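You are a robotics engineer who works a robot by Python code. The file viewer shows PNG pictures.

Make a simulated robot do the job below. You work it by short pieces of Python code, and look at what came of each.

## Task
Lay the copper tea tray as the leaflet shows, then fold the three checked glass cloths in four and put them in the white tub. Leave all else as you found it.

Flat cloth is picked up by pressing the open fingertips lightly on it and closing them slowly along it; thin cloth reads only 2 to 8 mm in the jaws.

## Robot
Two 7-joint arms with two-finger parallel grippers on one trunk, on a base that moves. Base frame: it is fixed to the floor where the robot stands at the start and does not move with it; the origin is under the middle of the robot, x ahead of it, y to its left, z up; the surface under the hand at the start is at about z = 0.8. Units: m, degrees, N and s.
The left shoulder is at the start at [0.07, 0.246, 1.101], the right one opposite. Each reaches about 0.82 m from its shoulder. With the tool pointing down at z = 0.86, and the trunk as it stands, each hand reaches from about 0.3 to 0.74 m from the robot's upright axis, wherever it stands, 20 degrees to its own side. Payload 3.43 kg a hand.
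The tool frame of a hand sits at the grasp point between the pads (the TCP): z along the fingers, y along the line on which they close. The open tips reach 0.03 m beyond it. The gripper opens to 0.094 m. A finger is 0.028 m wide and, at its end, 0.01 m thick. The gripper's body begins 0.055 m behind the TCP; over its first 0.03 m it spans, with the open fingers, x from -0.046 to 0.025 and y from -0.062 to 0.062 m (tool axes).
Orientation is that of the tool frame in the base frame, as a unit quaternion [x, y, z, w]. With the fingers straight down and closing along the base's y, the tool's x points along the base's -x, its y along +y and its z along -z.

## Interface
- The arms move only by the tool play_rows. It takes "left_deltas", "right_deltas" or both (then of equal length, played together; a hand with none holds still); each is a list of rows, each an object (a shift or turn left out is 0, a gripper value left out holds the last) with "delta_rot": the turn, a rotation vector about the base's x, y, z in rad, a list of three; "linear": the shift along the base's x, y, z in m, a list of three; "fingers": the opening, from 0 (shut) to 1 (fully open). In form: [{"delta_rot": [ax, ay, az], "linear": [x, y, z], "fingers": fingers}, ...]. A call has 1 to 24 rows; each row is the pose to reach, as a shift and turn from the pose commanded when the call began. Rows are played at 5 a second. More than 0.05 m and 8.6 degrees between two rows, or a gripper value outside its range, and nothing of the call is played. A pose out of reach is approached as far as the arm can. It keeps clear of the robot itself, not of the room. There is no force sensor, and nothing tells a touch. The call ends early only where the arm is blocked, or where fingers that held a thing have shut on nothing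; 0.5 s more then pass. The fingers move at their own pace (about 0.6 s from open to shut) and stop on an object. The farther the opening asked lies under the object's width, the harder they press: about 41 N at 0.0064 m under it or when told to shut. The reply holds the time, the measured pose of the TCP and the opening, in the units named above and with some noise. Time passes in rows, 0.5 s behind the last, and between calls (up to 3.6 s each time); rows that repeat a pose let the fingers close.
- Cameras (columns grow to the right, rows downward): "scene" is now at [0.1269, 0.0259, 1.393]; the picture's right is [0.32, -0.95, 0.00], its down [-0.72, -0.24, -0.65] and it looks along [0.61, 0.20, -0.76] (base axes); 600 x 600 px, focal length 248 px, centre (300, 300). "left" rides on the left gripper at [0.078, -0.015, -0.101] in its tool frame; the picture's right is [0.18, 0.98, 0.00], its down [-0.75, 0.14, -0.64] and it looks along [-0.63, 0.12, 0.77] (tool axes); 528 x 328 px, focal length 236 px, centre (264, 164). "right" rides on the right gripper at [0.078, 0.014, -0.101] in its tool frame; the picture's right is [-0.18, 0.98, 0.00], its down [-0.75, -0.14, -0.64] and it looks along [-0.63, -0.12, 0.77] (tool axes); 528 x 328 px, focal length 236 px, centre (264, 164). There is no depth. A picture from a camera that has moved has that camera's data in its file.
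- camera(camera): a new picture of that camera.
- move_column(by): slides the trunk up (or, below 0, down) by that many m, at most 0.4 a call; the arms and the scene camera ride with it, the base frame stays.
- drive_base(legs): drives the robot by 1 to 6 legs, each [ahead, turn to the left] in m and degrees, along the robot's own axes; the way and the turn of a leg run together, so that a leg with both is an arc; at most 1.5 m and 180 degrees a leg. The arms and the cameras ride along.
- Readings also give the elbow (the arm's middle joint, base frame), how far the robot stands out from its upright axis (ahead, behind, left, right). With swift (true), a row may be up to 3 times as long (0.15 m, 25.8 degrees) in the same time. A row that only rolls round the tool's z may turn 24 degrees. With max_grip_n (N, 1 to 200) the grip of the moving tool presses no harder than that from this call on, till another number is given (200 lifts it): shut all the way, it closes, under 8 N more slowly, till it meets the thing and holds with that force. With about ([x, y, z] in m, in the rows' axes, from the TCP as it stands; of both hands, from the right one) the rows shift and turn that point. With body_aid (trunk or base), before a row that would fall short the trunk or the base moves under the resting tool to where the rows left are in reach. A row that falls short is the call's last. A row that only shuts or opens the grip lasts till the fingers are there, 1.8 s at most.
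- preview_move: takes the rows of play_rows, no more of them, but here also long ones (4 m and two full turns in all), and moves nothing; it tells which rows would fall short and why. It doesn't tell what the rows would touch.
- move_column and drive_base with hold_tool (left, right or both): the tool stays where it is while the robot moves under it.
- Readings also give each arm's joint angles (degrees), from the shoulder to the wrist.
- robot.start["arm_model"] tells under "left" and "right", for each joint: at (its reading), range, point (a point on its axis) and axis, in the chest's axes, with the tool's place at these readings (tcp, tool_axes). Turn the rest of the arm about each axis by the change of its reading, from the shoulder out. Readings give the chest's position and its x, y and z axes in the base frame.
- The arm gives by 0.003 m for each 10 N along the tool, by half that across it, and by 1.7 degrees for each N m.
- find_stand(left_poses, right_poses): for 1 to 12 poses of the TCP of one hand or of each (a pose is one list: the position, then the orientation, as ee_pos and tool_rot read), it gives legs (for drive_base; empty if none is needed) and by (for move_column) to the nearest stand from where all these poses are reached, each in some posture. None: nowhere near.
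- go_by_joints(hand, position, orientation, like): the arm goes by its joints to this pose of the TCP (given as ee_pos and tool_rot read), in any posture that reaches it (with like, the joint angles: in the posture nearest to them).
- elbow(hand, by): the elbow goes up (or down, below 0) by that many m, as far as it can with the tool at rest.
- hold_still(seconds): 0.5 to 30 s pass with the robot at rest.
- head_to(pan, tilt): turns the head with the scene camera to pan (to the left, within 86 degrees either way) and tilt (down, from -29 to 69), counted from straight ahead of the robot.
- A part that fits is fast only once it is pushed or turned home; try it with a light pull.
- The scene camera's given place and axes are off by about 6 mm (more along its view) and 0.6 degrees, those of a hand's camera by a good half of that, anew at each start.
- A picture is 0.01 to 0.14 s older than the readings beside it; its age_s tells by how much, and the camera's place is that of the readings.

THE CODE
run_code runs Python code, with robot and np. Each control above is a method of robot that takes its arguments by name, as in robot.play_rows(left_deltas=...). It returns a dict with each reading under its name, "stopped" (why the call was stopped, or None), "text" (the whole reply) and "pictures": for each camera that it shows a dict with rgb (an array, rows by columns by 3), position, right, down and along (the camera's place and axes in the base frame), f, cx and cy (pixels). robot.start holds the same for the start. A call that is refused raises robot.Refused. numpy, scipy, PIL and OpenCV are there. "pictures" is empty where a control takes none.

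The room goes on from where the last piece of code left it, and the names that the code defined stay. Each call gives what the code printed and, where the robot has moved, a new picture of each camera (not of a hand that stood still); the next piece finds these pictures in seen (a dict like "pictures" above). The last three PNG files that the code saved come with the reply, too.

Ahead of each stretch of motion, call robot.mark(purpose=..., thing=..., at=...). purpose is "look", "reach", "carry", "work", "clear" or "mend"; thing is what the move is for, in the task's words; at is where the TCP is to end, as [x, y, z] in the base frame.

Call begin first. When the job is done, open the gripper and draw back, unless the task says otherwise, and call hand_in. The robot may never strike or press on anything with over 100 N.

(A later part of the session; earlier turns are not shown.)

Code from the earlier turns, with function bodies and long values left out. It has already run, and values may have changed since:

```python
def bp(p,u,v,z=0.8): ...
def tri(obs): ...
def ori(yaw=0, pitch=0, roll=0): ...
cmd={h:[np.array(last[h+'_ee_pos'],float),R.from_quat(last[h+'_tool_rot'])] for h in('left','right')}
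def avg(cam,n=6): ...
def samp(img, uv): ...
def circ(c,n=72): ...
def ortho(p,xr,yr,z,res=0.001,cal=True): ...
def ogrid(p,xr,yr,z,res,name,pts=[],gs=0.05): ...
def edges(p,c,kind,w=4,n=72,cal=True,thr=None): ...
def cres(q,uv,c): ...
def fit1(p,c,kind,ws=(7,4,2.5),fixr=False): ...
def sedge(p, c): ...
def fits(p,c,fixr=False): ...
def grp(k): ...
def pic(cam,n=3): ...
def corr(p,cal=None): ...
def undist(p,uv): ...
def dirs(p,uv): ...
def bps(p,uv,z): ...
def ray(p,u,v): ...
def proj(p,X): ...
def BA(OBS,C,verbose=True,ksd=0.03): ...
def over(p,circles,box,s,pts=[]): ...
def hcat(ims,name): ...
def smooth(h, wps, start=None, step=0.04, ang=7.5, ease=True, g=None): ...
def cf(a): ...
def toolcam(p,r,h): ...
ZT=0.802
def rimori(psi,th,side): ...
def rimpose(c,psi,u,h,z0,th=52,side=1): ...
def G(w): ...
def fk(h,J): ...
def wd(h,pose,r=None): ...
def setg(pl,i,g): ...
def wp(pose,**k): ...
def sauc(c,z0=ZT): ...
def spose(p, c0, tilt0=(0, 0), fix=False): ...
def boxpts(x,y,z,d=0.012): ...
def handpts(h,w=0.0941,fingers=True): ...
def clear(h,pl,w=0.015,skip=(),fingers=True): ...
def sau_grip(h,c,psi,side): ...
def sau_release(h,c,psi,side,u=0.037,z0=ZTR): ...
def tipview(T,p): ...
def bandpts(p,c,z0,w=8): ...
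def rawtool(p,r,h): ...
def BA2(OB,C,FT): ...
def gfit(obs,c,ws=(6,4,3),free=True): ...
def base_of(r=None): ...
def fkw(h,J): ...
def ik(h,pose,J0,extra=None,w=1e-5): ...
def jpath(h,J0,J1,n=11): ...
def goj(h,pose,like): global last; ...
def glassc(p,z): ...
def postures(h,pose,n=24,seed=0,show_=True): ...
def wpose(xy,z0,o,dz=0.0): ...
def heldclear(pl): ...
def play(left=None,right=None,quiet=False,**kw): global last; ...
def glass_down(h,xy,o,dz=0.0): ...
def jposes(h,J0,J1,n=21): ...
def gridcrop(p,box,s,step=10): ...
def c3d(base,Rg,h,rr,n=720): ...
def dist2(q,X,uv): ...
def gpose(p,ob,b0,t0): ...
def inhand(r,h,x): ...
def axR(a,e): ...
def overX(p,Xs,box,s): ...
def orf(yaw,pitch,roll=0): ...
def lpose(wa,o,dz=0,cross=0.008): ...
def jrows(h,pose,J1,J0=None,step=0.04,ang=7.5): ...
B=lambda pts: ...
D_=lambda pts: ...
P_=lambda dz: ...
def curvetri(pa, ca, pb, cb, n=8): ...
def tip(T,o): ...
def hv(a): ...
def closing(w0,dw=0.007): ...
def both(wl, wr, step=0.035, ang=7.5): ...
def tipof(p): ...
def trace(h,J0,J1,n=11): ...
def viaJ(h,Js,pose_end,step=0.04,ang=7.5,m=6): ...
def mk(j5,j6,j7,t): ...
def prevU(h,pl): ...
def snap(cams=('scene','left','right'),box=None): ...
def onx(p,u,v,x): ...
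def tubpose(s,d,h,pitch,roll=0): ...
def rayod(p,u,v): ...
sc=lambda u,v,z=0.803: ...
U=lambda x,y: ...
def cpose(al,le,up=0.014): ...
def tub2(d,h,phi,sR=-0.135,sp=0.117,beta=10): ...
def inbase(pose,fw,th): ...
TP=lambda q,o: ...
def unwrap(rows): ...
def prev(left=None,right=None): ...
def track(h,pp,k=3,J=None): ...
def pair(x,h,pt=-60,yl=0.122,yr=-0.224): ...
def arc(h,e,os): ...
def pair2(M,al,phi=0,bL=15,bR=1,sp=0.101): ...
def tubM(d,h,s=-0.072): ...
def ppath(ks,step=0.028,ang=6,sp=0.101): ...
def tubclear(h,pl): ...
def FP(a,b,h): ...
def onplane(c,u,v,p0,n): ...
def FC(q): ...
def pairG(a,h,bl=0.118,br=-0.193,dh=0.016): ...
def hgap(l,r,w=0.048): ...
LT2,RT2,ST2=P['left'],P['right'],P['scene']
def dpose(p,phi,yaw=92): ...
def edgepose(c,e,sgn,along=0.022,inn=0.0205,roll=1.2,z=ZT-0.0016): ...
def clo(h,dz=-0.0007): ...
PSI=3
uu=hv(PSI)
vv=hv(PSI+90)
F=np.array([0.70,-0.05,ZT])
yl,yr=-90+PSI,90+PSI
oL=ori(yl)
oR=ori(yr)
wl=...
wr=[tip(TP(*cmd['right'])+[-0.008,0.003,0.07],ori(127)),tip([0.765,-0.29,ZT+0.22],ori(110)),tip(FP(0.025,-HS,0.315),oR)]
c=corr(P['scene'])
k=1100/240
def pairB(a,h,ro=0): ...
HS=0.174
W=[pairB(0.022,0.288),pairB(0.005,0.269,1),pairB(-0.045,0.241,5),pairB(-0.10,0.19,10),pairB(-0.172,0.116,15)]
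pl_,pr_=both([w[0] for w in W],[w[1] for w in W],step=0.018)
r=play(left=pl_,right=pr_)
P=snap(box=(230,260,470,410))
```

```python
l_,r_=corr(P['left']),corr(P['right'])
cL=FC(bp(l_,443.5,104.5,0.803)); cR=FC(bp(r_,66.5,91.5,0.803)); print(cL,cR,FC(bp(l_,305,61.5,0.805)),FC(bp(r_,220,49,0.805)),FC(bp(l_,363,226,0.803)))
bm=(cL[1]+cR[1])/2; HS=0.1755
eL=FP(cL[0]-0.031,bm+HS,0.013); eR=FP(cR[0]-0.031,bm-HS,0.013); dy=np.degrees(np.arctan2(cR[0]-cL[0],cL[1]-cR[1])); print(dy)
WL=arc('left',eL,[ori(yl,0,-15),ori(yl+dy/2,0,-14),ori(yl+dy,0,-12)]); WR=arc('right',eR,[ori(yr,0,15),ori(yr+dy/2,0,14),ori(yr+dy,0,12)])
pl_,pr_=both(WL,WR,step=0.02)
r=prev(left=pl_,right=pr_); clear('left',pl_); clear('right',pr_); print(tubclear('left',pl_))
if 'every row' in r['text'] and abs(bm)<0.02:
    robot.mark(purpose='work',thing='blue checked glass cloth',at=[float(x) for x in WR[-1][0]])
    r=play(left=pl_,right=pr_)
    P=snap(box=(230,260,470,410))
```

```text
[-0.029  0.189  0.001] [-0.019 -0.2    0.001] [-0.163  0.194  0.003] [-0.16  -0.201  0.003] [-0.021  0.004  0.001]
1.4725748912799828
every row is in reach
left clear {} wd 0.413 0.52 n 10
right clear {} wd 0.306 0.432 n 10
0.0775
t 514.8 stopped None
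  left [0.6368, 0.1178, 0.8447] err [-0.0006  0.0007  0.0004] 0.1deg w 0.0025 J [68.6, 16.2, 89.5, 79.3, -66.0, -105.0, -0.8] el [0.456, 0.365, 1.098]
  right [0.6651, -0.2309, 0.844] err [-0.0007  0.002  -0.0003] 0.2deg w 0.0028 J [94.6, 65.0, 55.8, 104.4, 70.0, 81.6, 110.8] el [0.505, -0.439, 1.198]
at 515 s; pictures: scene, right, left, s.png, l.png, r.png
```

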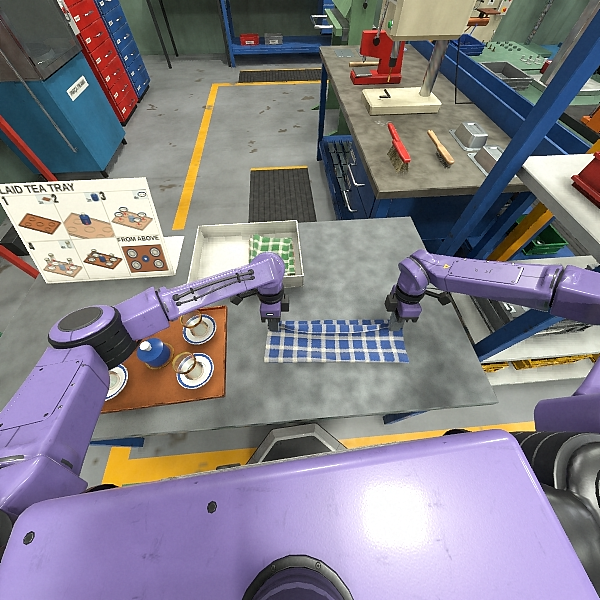

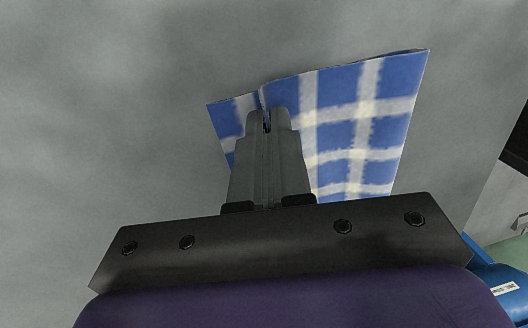

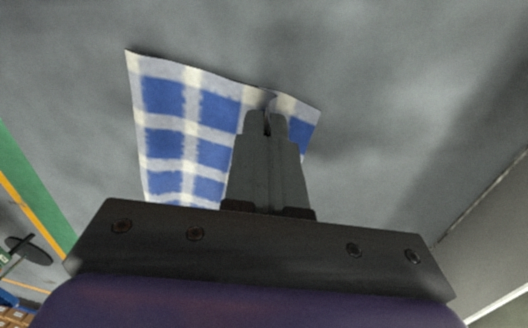

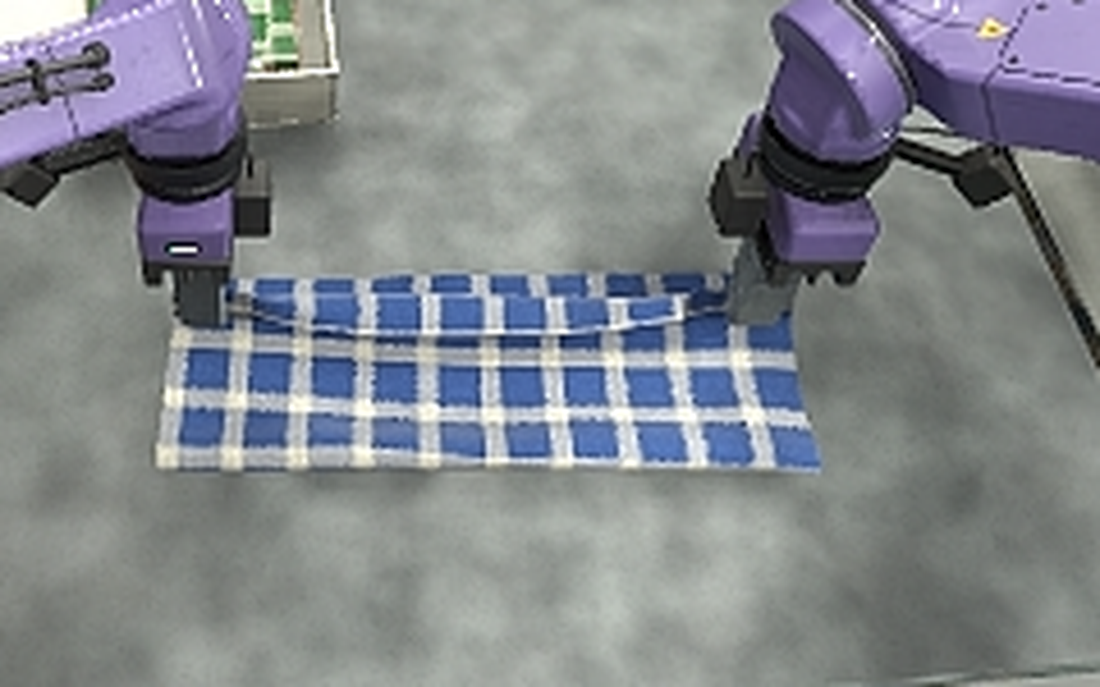

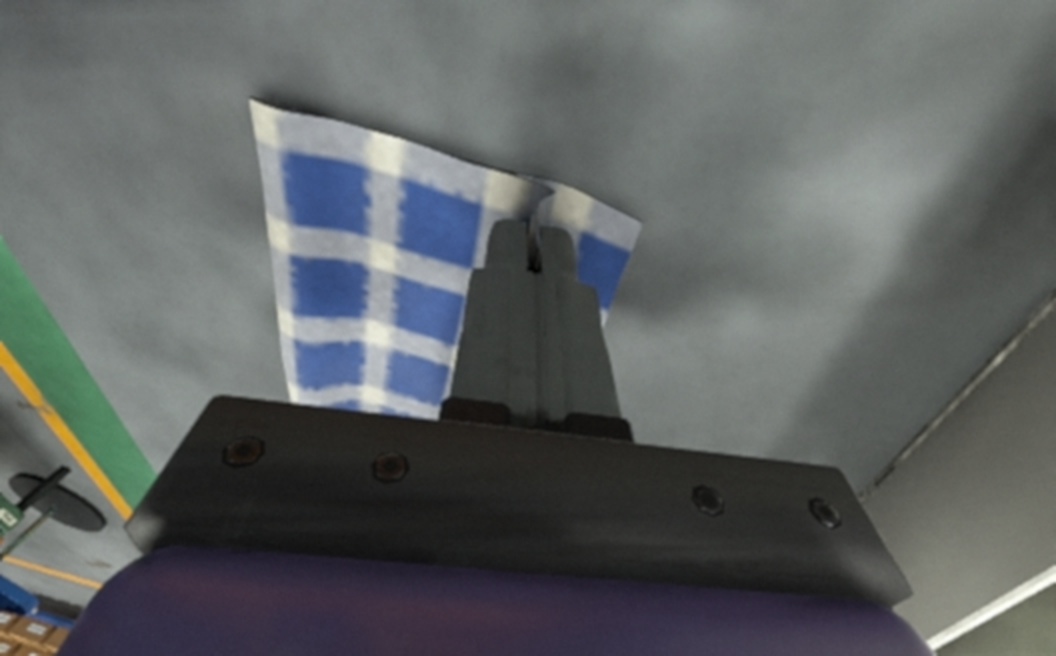

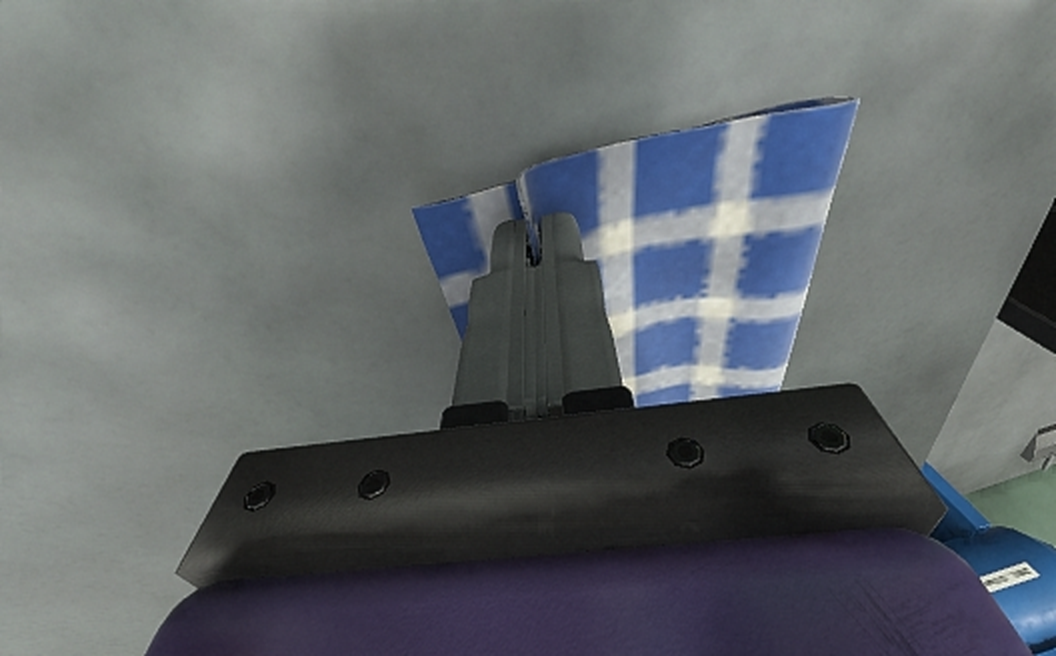

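```python
def rel(h,e,yaw,sg):
    out=[]
    for da,dh,ro,g in ((0.006,0,11,G(0.014)),(0.016,0,8,G(0.034)),(0.028,0.003,6,None),(0.039,0.011,4,None),(0.045,0.024,3,None)):
        out.append((*tip(e+da*uu+[0,0,dh],ori(yaw,0,sg*ro)),g))
    return out
pl_=rel('left',eL,yl+dy,-1); pr_=rel('right',eR,yr+dy,1)
r=prev(left=pl_,right=pr_); print(tubclear('left',pl_))
if 'every row' in r['text']:
    robot.mark(purpose='clear',thing='blue checked glass cloth',at=[float(x) for x in pr_[-1][0]])
    r=play(left=pl_,right=pr_)
    P=snap(box=(230,260,470,410))
```

```text
every row is in reach
0.064
t 516.6 stopped None
  left [0.677, 0.1194, 0.869] err [-0.0007  0.0003  0.    ] 0.3deg w 0.0342 J [71.4, 15.6, 90.8, 78.8, -72.7, -101.6, -2.3] el [0.462, 0.363, 1.111]
  right [0.7057, -0.2292, 0.8683] err [-0.0003  0.0017 -0.0007] 0.3deg w 0.0336 J [97.5, 65.8, 57.4, 104.5, 66.4, 78.5, 113.2] el [0.502, -0.442, 1.205]
at 517 s; pictures: scene, right, left, s.png, l.png, r.png
```

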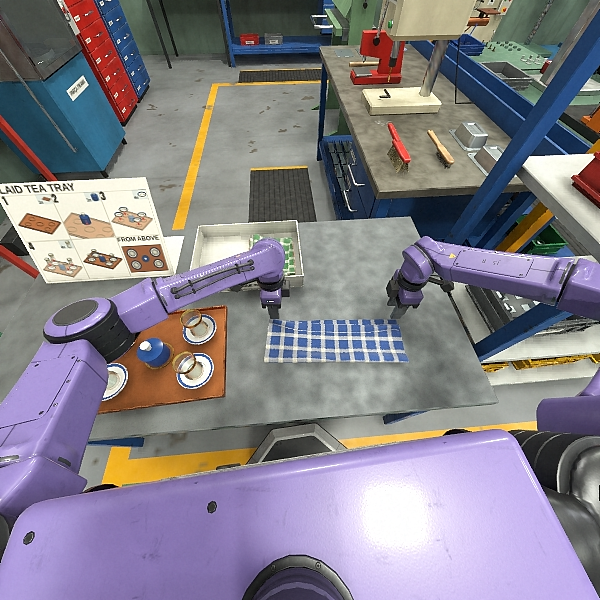

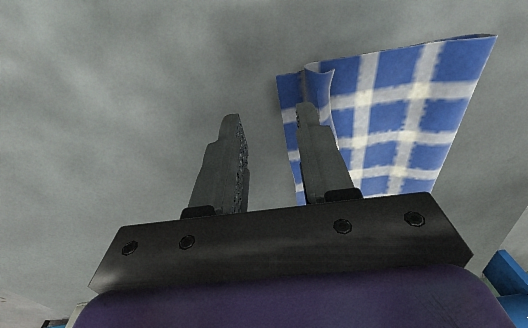

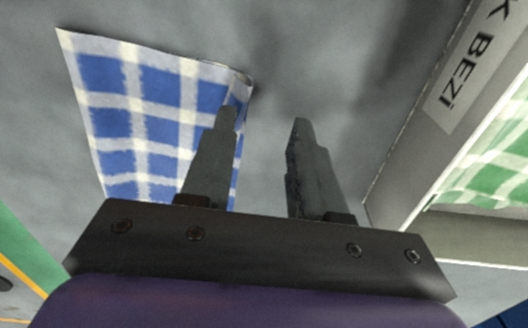

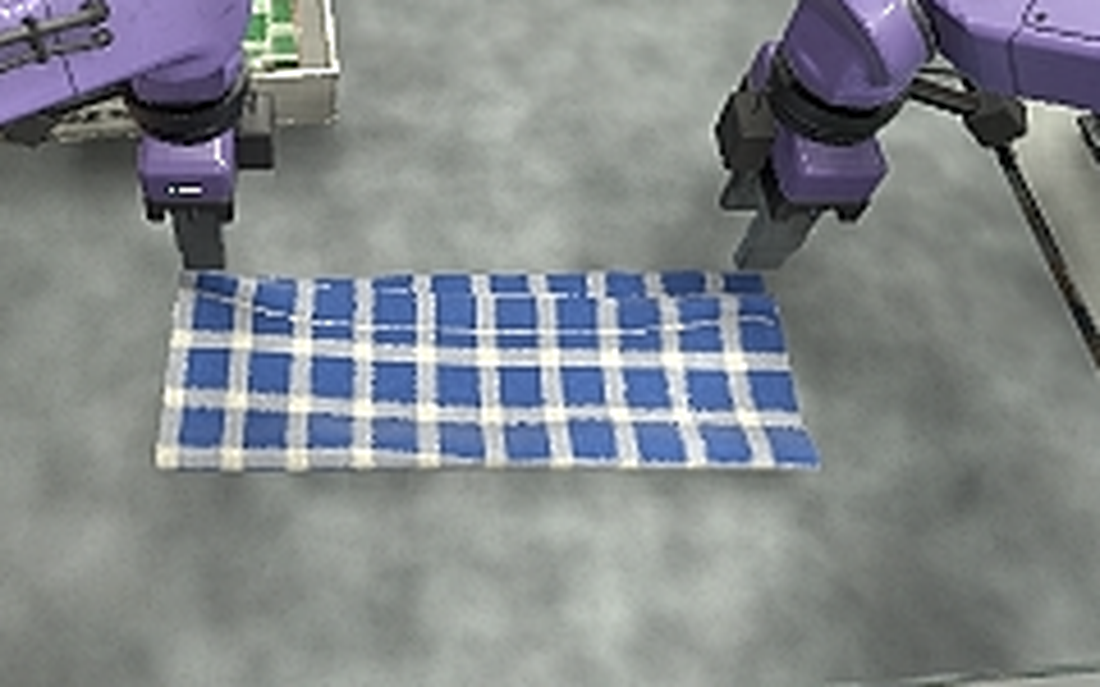

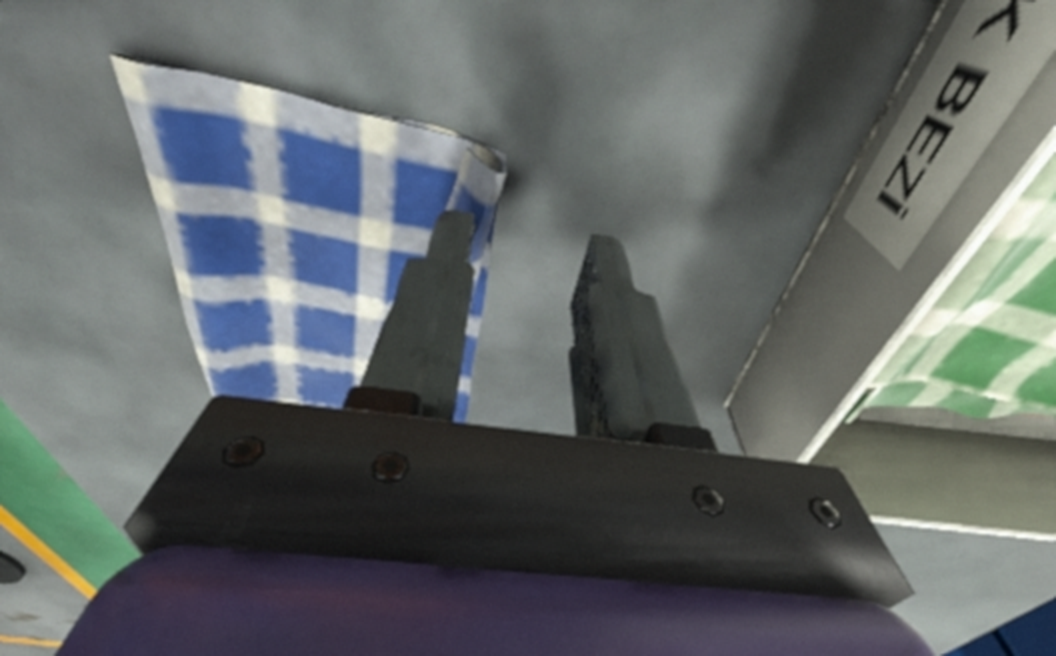

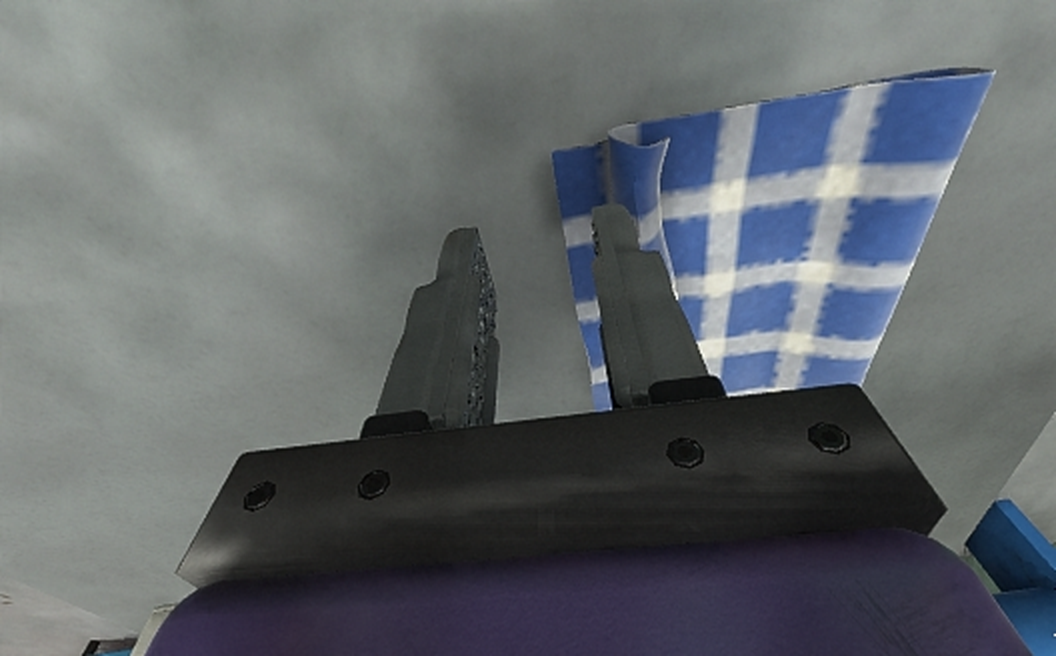

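```python
LB11,SB11,RB11=pic('left',6),pic('scene',8),pic('right',4)
hcat([gridcrop(LB11,(180,45,270,130),8,step=10),gridcrop(SB11,(262,312,312,345),20,step=5)],'a.png')
hcat([gridcrop(RB11,(265,50,365,160),7,step=10),gridcrop(SB11,(362,312,412,345),20,step=5)],'b.png')
```

```text
at 517 s; pictures: a.png, b.png
```

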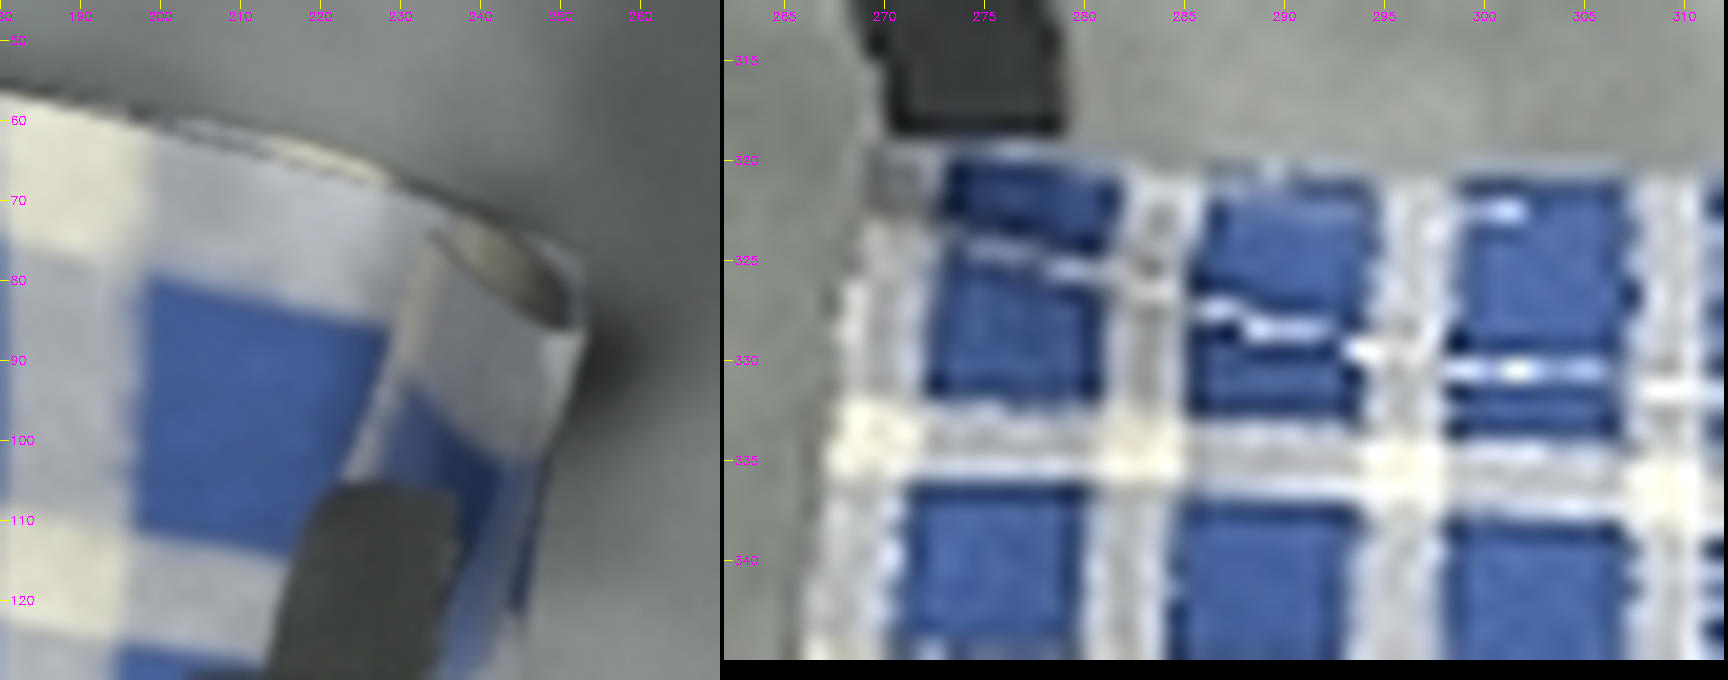

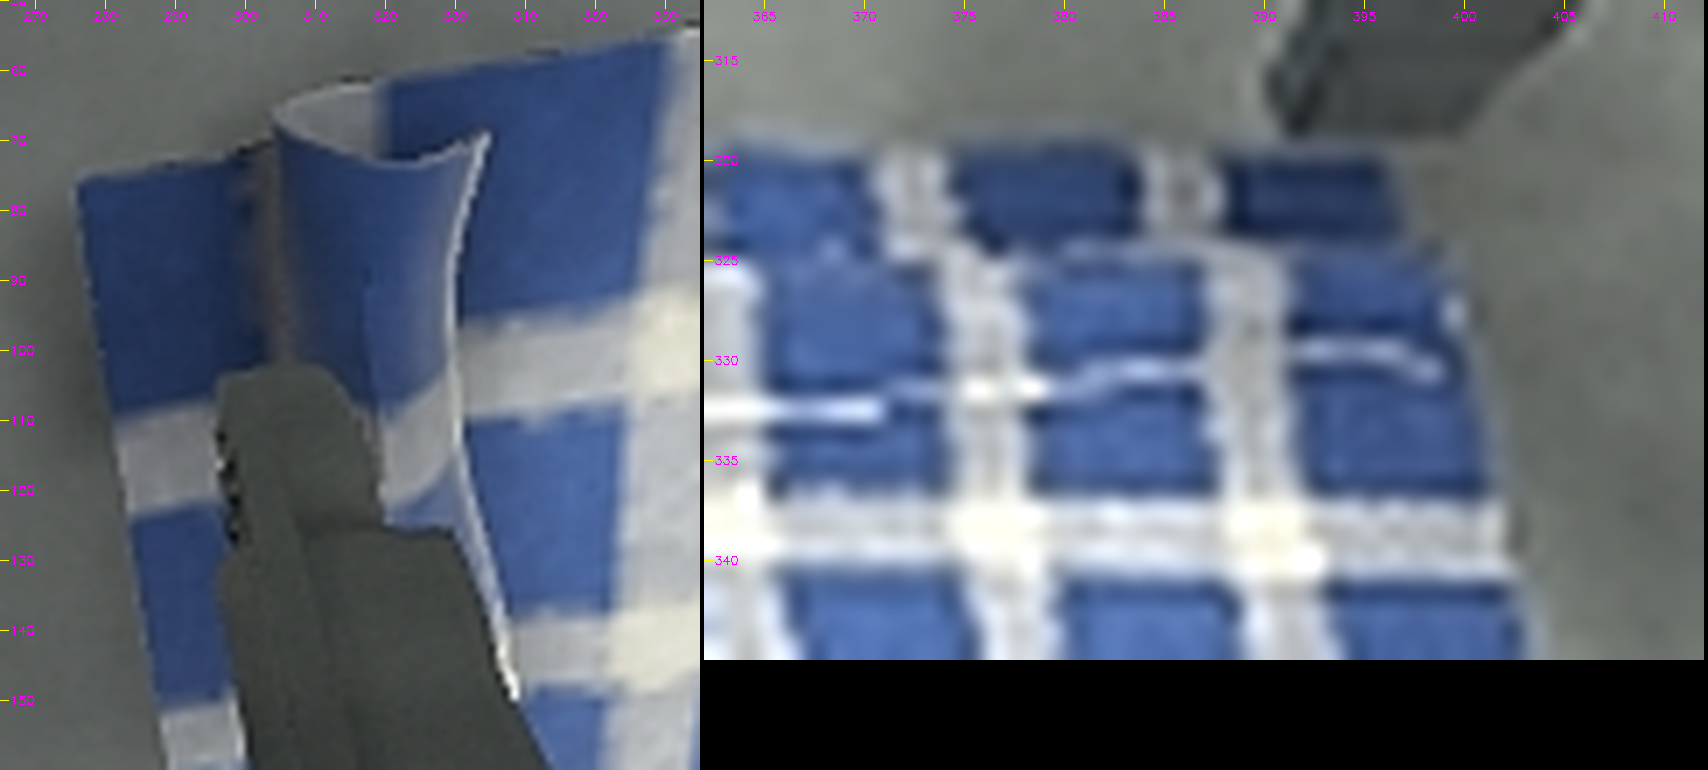

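```python
l_,s_,r_=corr(LB11),corr(SB11),corr(RB11)
X,e=tri([(l_,234,73.5),(s_,269,323.5)]); print('L corner',FC(X),np.round(e[0],4),FC(bp(l_,234,73.5,0.807)),FC(bp(l_,222.5,104,0.807)),'loop',FC(bp(l_,252,85,0.812)))
X,e=tri([(r_,334.5,69),(s_,399,330.7)]); print('R corner',FC(X),np.round(e[0],4),FC(bp(r_,334.5,69,0.807)),'loop',FC(bp(r_,304,68,0.81)),'low',FC(bp(r_,276,76,0.803)))
for u,v in ((269,323.5),(283,326.3),(296,329.5),(309,331.3),(337,332.8),(365,332.5),(389,330.3),(399,330.7)): print('edge',FC(bp(s_,u,v,0.807)))
for u,v in ((309,320.3),(337,320),(396,319.3),(264.5,362),(337,362.3),(409,362.3)): print('outline',FC(bp(s_,u,v,0.804)))
```

```text
L corner [-0.042  0.191  0.005] 0.0004 [-0.041  0.191  0.005] [-0.047  0.166  0.005] loop [-0.028  0.188  0.01 ]
R corner [-0.055 -0.197  0.003] 0.0005 [-0.055 -0.198  0.005] loop [-0.034 -0.204  0.008] low [-0.015 -0.199  0.001]
edge [-0.042  0.191  0.005]
edge [-0.05   0.148  0.005]
edge [-0.06   0.109  0.005]
edge [-0.065  0.07   0.005]
edge [-0.068 -0.012  0.005]
edge [-0.065 -0.095  0.005]
edge [-0.056 -0.167  0.005]
edge [-0.056 -0.196  0.005]
outline [-0.027  0.071  0.002]
outline [-0.024 -0.015  0.002]
outline [-0.017 -0.195  0.002]
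outline [-0.159  0.193  0.002]
outline [-0.155 -0.008  0.002]
outline [-0.15  -0.207  0.002]
at 517 s; pictures: none, as the robot has not moved
```

```python
def fpose(h,a,b,z,w,yaw,pitch,lean,which):
    # which='near': a = rear face of the near finger; 'far': a = front face of the far finger; z = that finger's lowest point; lean>0: wrist forward
    sg=1 if h=='left' else -1
    o=ori(yaw,pitch,-sg*lean); s=(-1 if which=='near' else 1)*sg
    pts=np.array([[x,s*y,0.03] for x in(-0.014,0.014) for y in(w/2,w/2+0.01)]); X=o.apply(pts)
    ref=o.apply([0,s*(w/2+0.01),0.03]); q=FP(a,b,0)-ref; q[2]=z-X[:,2].min(); return (q,o)
ZP=0.8008
aL,bL_,aR,bR_=-0.074,0.164,-0.091,0.058
gL=lambda w,z=ZP: fpose('left',aL,bL_,z,w,yl,12,-2,'near'); gR=lambda w,z=ZP: fpose('right',aR,bR_,z,w,yr,3,-1.6,'near')
l1=smooth('left',[gL(0,0.835),gL(0)],step=0.018,ang=6,g=0.0)
r1=smooth('right',[tip(FP(-0.07,0.0,0.05),ori(yr,3,0)),gR(0,0.83),gR(0)],step=0.033,g=0.0)
n=max(len(l1),len(r1)); l1=l1+[l1[-1]]*(n-len(l1))
wsL=[0.012,0.023,0.034,0.045,0.045]; wsR=[0.015,0.03,0.045,0.06,0.06]
l2=[(*gL(w),G(([0]+wsL)[i])) for i,w in enumerate(wsL)]; r2=[(*gR(w),G(([0]+wsR)[i])) for i,w in enumerate(wsR)]
r=prev(left=l1+l2,right=r1+r2); print([float(x) for x in hgap(l1+l2,r1+r2)]); clear('left',l1+l2); print(tubclear('left',l1+l2))
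track('left',l1+l2,5); track('right',r1+r2,5)
for p in (gL(0),gL(0.045),gR(0),gR(0.06)): print(FC(TP(*p)))
```

```text
every row is in reach
[0.242, 0.217, 0.192, 0.165, 0.14, 0.114, 0.085, 0.056, 0.038, 0.038, 0.038, 0.038, 0.038, 0.038, 0.038]
left clear {} wd 0.453 0.504 n 15
0.0764
left 0 [ 70.  19.  92.  84. -75. -98.  -2.] 0.0 [0.45 0.38 1.11]
left 5 [ 62.  28.  93.  96. -87. -84.  -7.] 0.0 [0.42 0.42 1.08]
left 10 [ 62.  28.  93.  95. -87. -84.  -8.] 0.0 [0.42 0.41 1.08]
left 14 [ 62.  26.  94.  91. -85. -84. -10.] 0.0 [0.42 0.41 1.08]
right 0 [ 97.  65.  58. 107.  66.  78. 117.] 0.0 [ 0.51 -0.44  1.21]
right 5 [ 93.  49.  64. 116.  60.  77. 145.] 0.0 [ 0.56 -0.38  1.2 ]
right 10 [ 85.  34.  65. 108.  55.  73. 157.] 0.0 [ 0.59 -0.31  1.17]
right 14 [ 85.  33.  66. 103.  57.  73. 153.] 0.0 [ 0.59 -0.3   1.17]
[-0.064  0.164  0.002]
[-0.042  0.164  0.003]
[-0.081  0.058 -0.   ]
[-0.051  0.058  0.001]
at 517 s; pictures: scene
```

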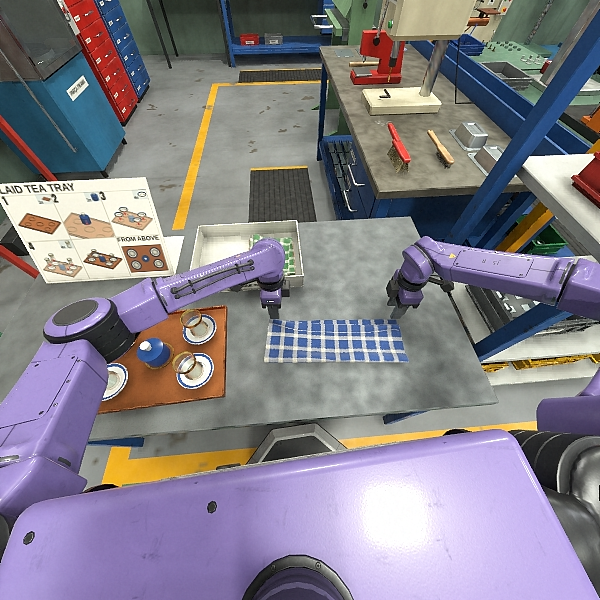

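```python
robot.mark(purpose='mend',thing='blue checked glass cloth',at=[float(x) for x in r2[-1][0]])
r=play(left=l1,right=r1)
P=snap(('left','right'))
```

```text
t 519.2 stopped None
  left [0.6257, 0.117, 0.8347] err [-0.0004  0.0004  0.0013] 0.3deg w 0.0 J [61.9, 28.5, 92.9, 96.5, -87.1, -84.5, -6.7] el [0.415, 0.418, 1.077]
  right [0.6151, 0.0041, 0.8328] err [-0.0002  0.002   0.001 ] 0.1deg w 0.0 J [84.9, 34.2, 65.2, 108.9, 53.8, 73.6, 158.1] el [0.586, -0.308, 1.167]
at 519 s; pictures: scene, right, left, l.png, r.png
```

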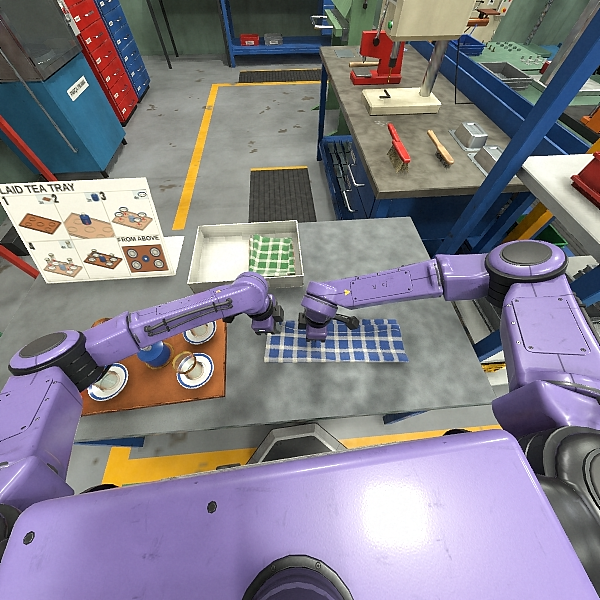

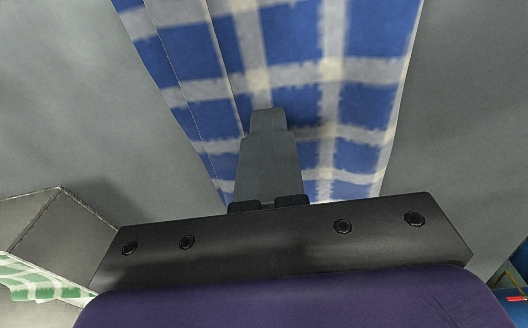

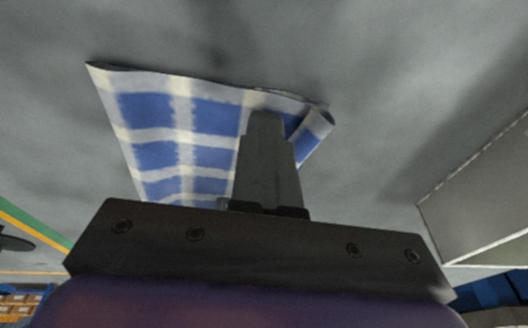

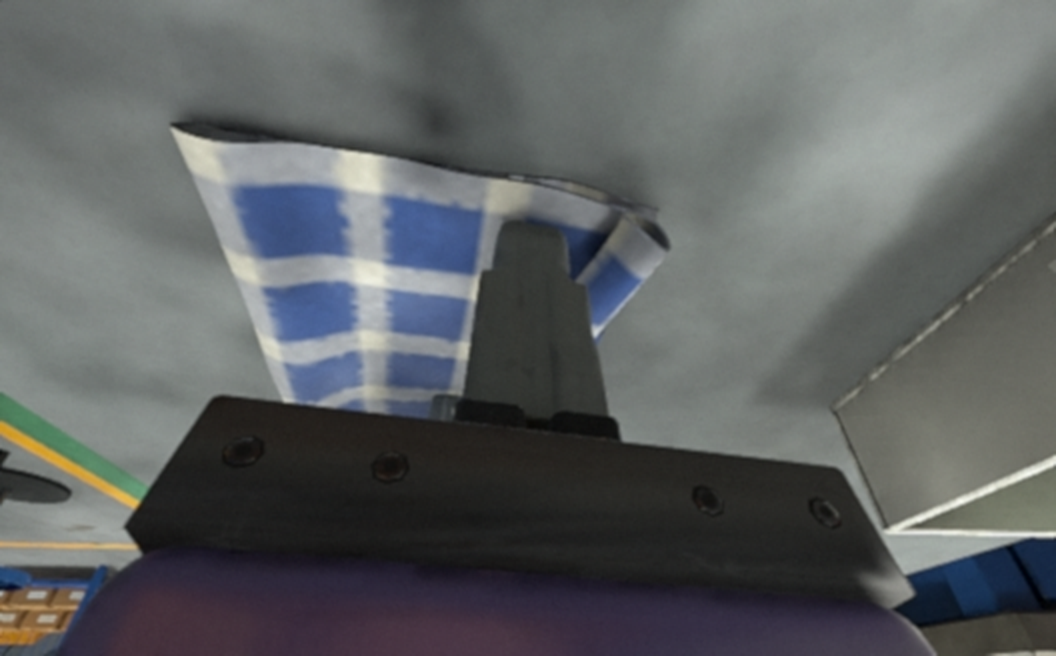

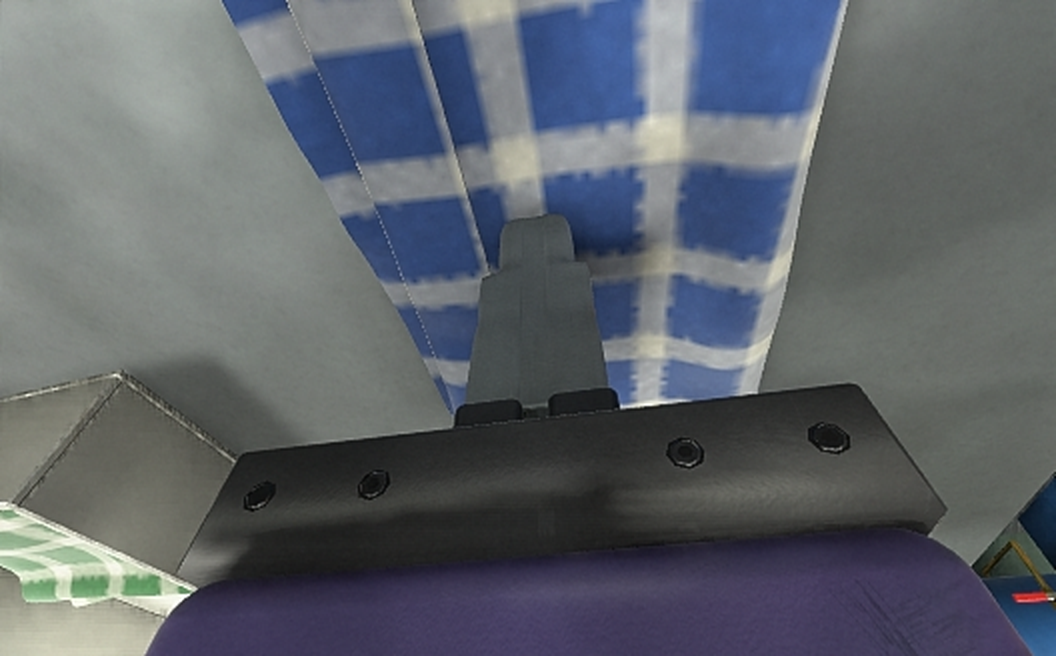

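```python
wsL=[0.01,0.02,0.03,0.04,0.048,0.048]; wsR=[0.012,0.024,0.036,0.048,0.06,0.06]
l2=[(*gL(w),G(([0]+wsL)[i])) for i,w in enumerate(wsL)]; r2=[(*gR(w),G(([0]+wsR)[i])) for i,w in enumerate(wsR)]
r=play(left=l2,right=r2)
P=snap(box=(230,260,470,410))
```

```text
t 520.7 stopped None
  left [0.6487, 0.1179, 0.8354] err [-0.0014  0.      0.0012] 0.2deg w 0.0482 J [62.2, 25.7, 94.5, 90.6, -85.1, -85.3, -10.2] el [0.423, 0.406, 1.076]
  right [0.644, 0.0062, 0.8335] err [-0.0013  0.0026  0.0009] 0.2deg w 0.0605 J [84.9, 33.1, 66.3, 103.2, 57.5, 73.3, 152.6] el [0.587, -0.302, 1.168]
at 521 s; pictures: scene, right, left, s.png, l.png, r.png
```

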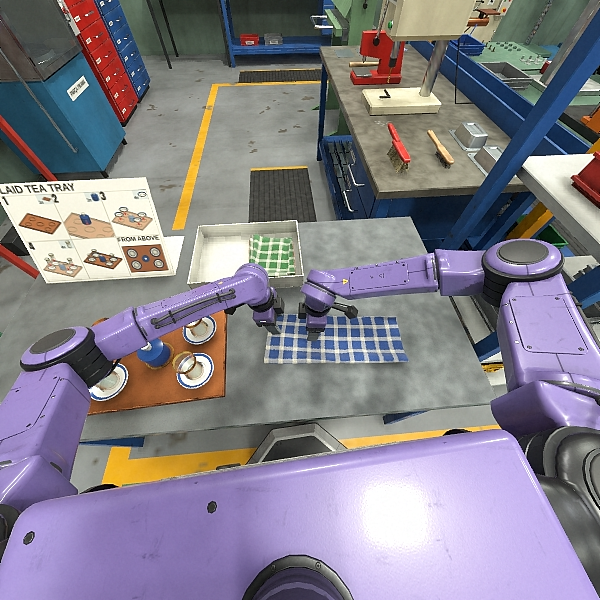

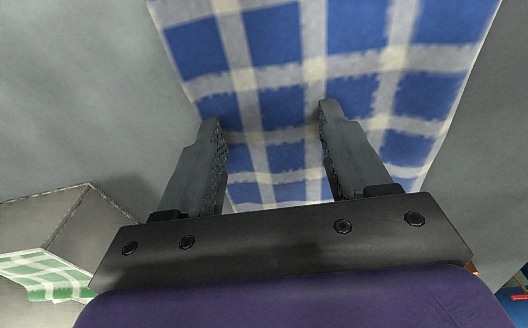

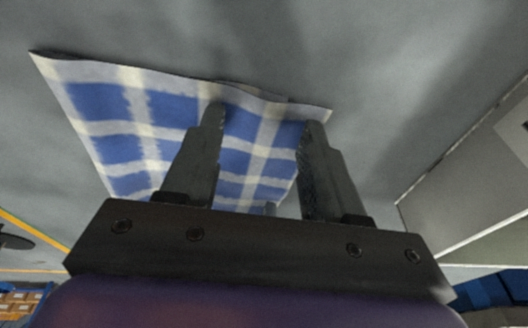

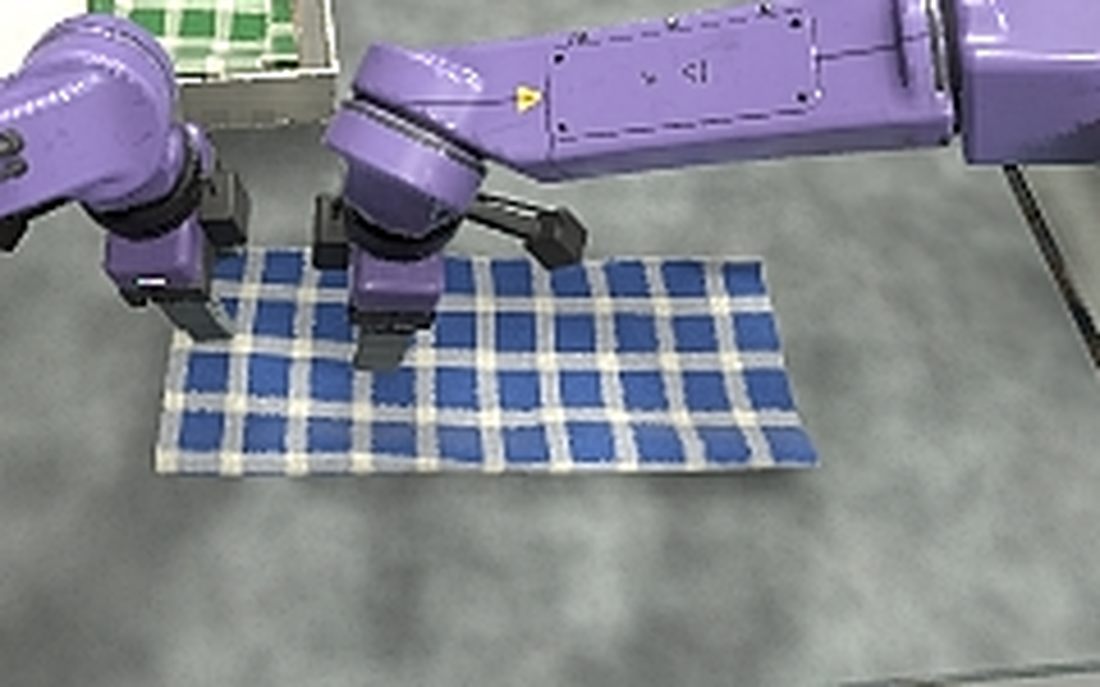

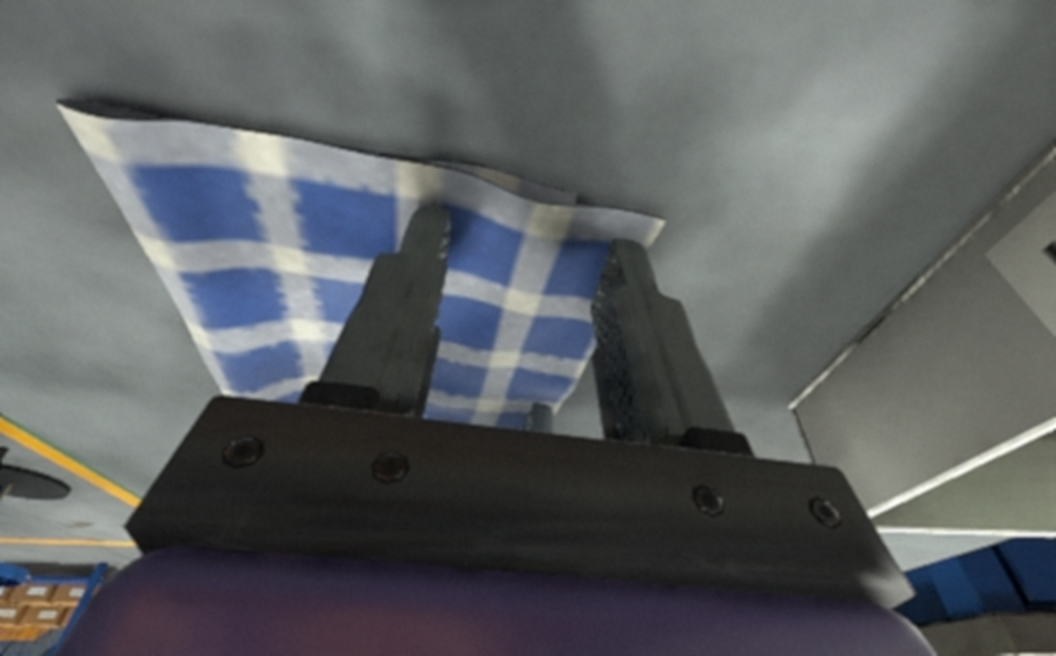

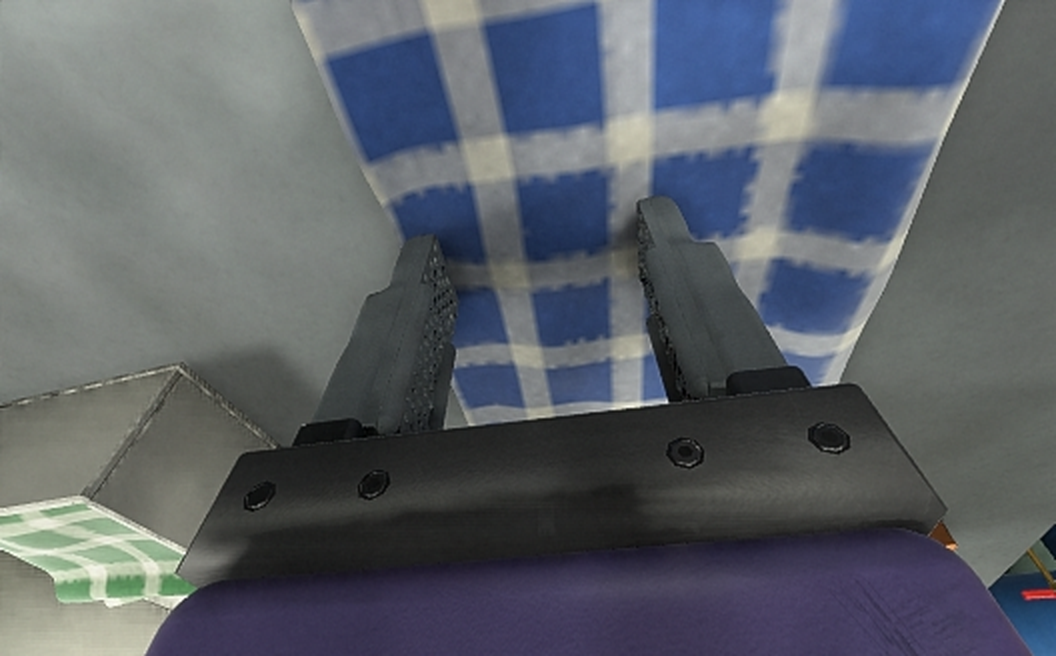

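```python
s_=corr(P['scene']); l_=corr(P['left'])
for nm,(u,v) in dict(crL=(157,472),crM=(495,472),crR=(820,467),upR=(762,259),upM=(482,257)).items(): print(nm,FC(bp(s_,230+u/4.583,260+v/4.583,0.804)))
print('upL',FC(bp(l_,332.5,110.5,0.804)),'lowL',FC(bp(l_,289,97,0.803)))
hcat([gridcrop(LT2,(245,35,425,170),5.5,step=20),gridcrop(pic('scene',8) if False else SB11,(240,225,310,285),11,step=10)],'a.png')
hcat([gridcrop(ST2,(240,225,310,285),11,step=10),gridcrop(RT2,(145,95,300,190),6,step=20)],'b.png')
```

```text
crL [-0.163  0.193  0.002]
crM [-0.158 -0.011  0.002]
crR [-0.15  -0.207  0.002]
upR [-0.007 -0.198  0.002]
upM [-0.01  -0.01   0.002]
upL [-0.003  0.186  0.002] lowL [-0.03   0.19   0.001]
at 521 s; pictures: a.png, b.png
```

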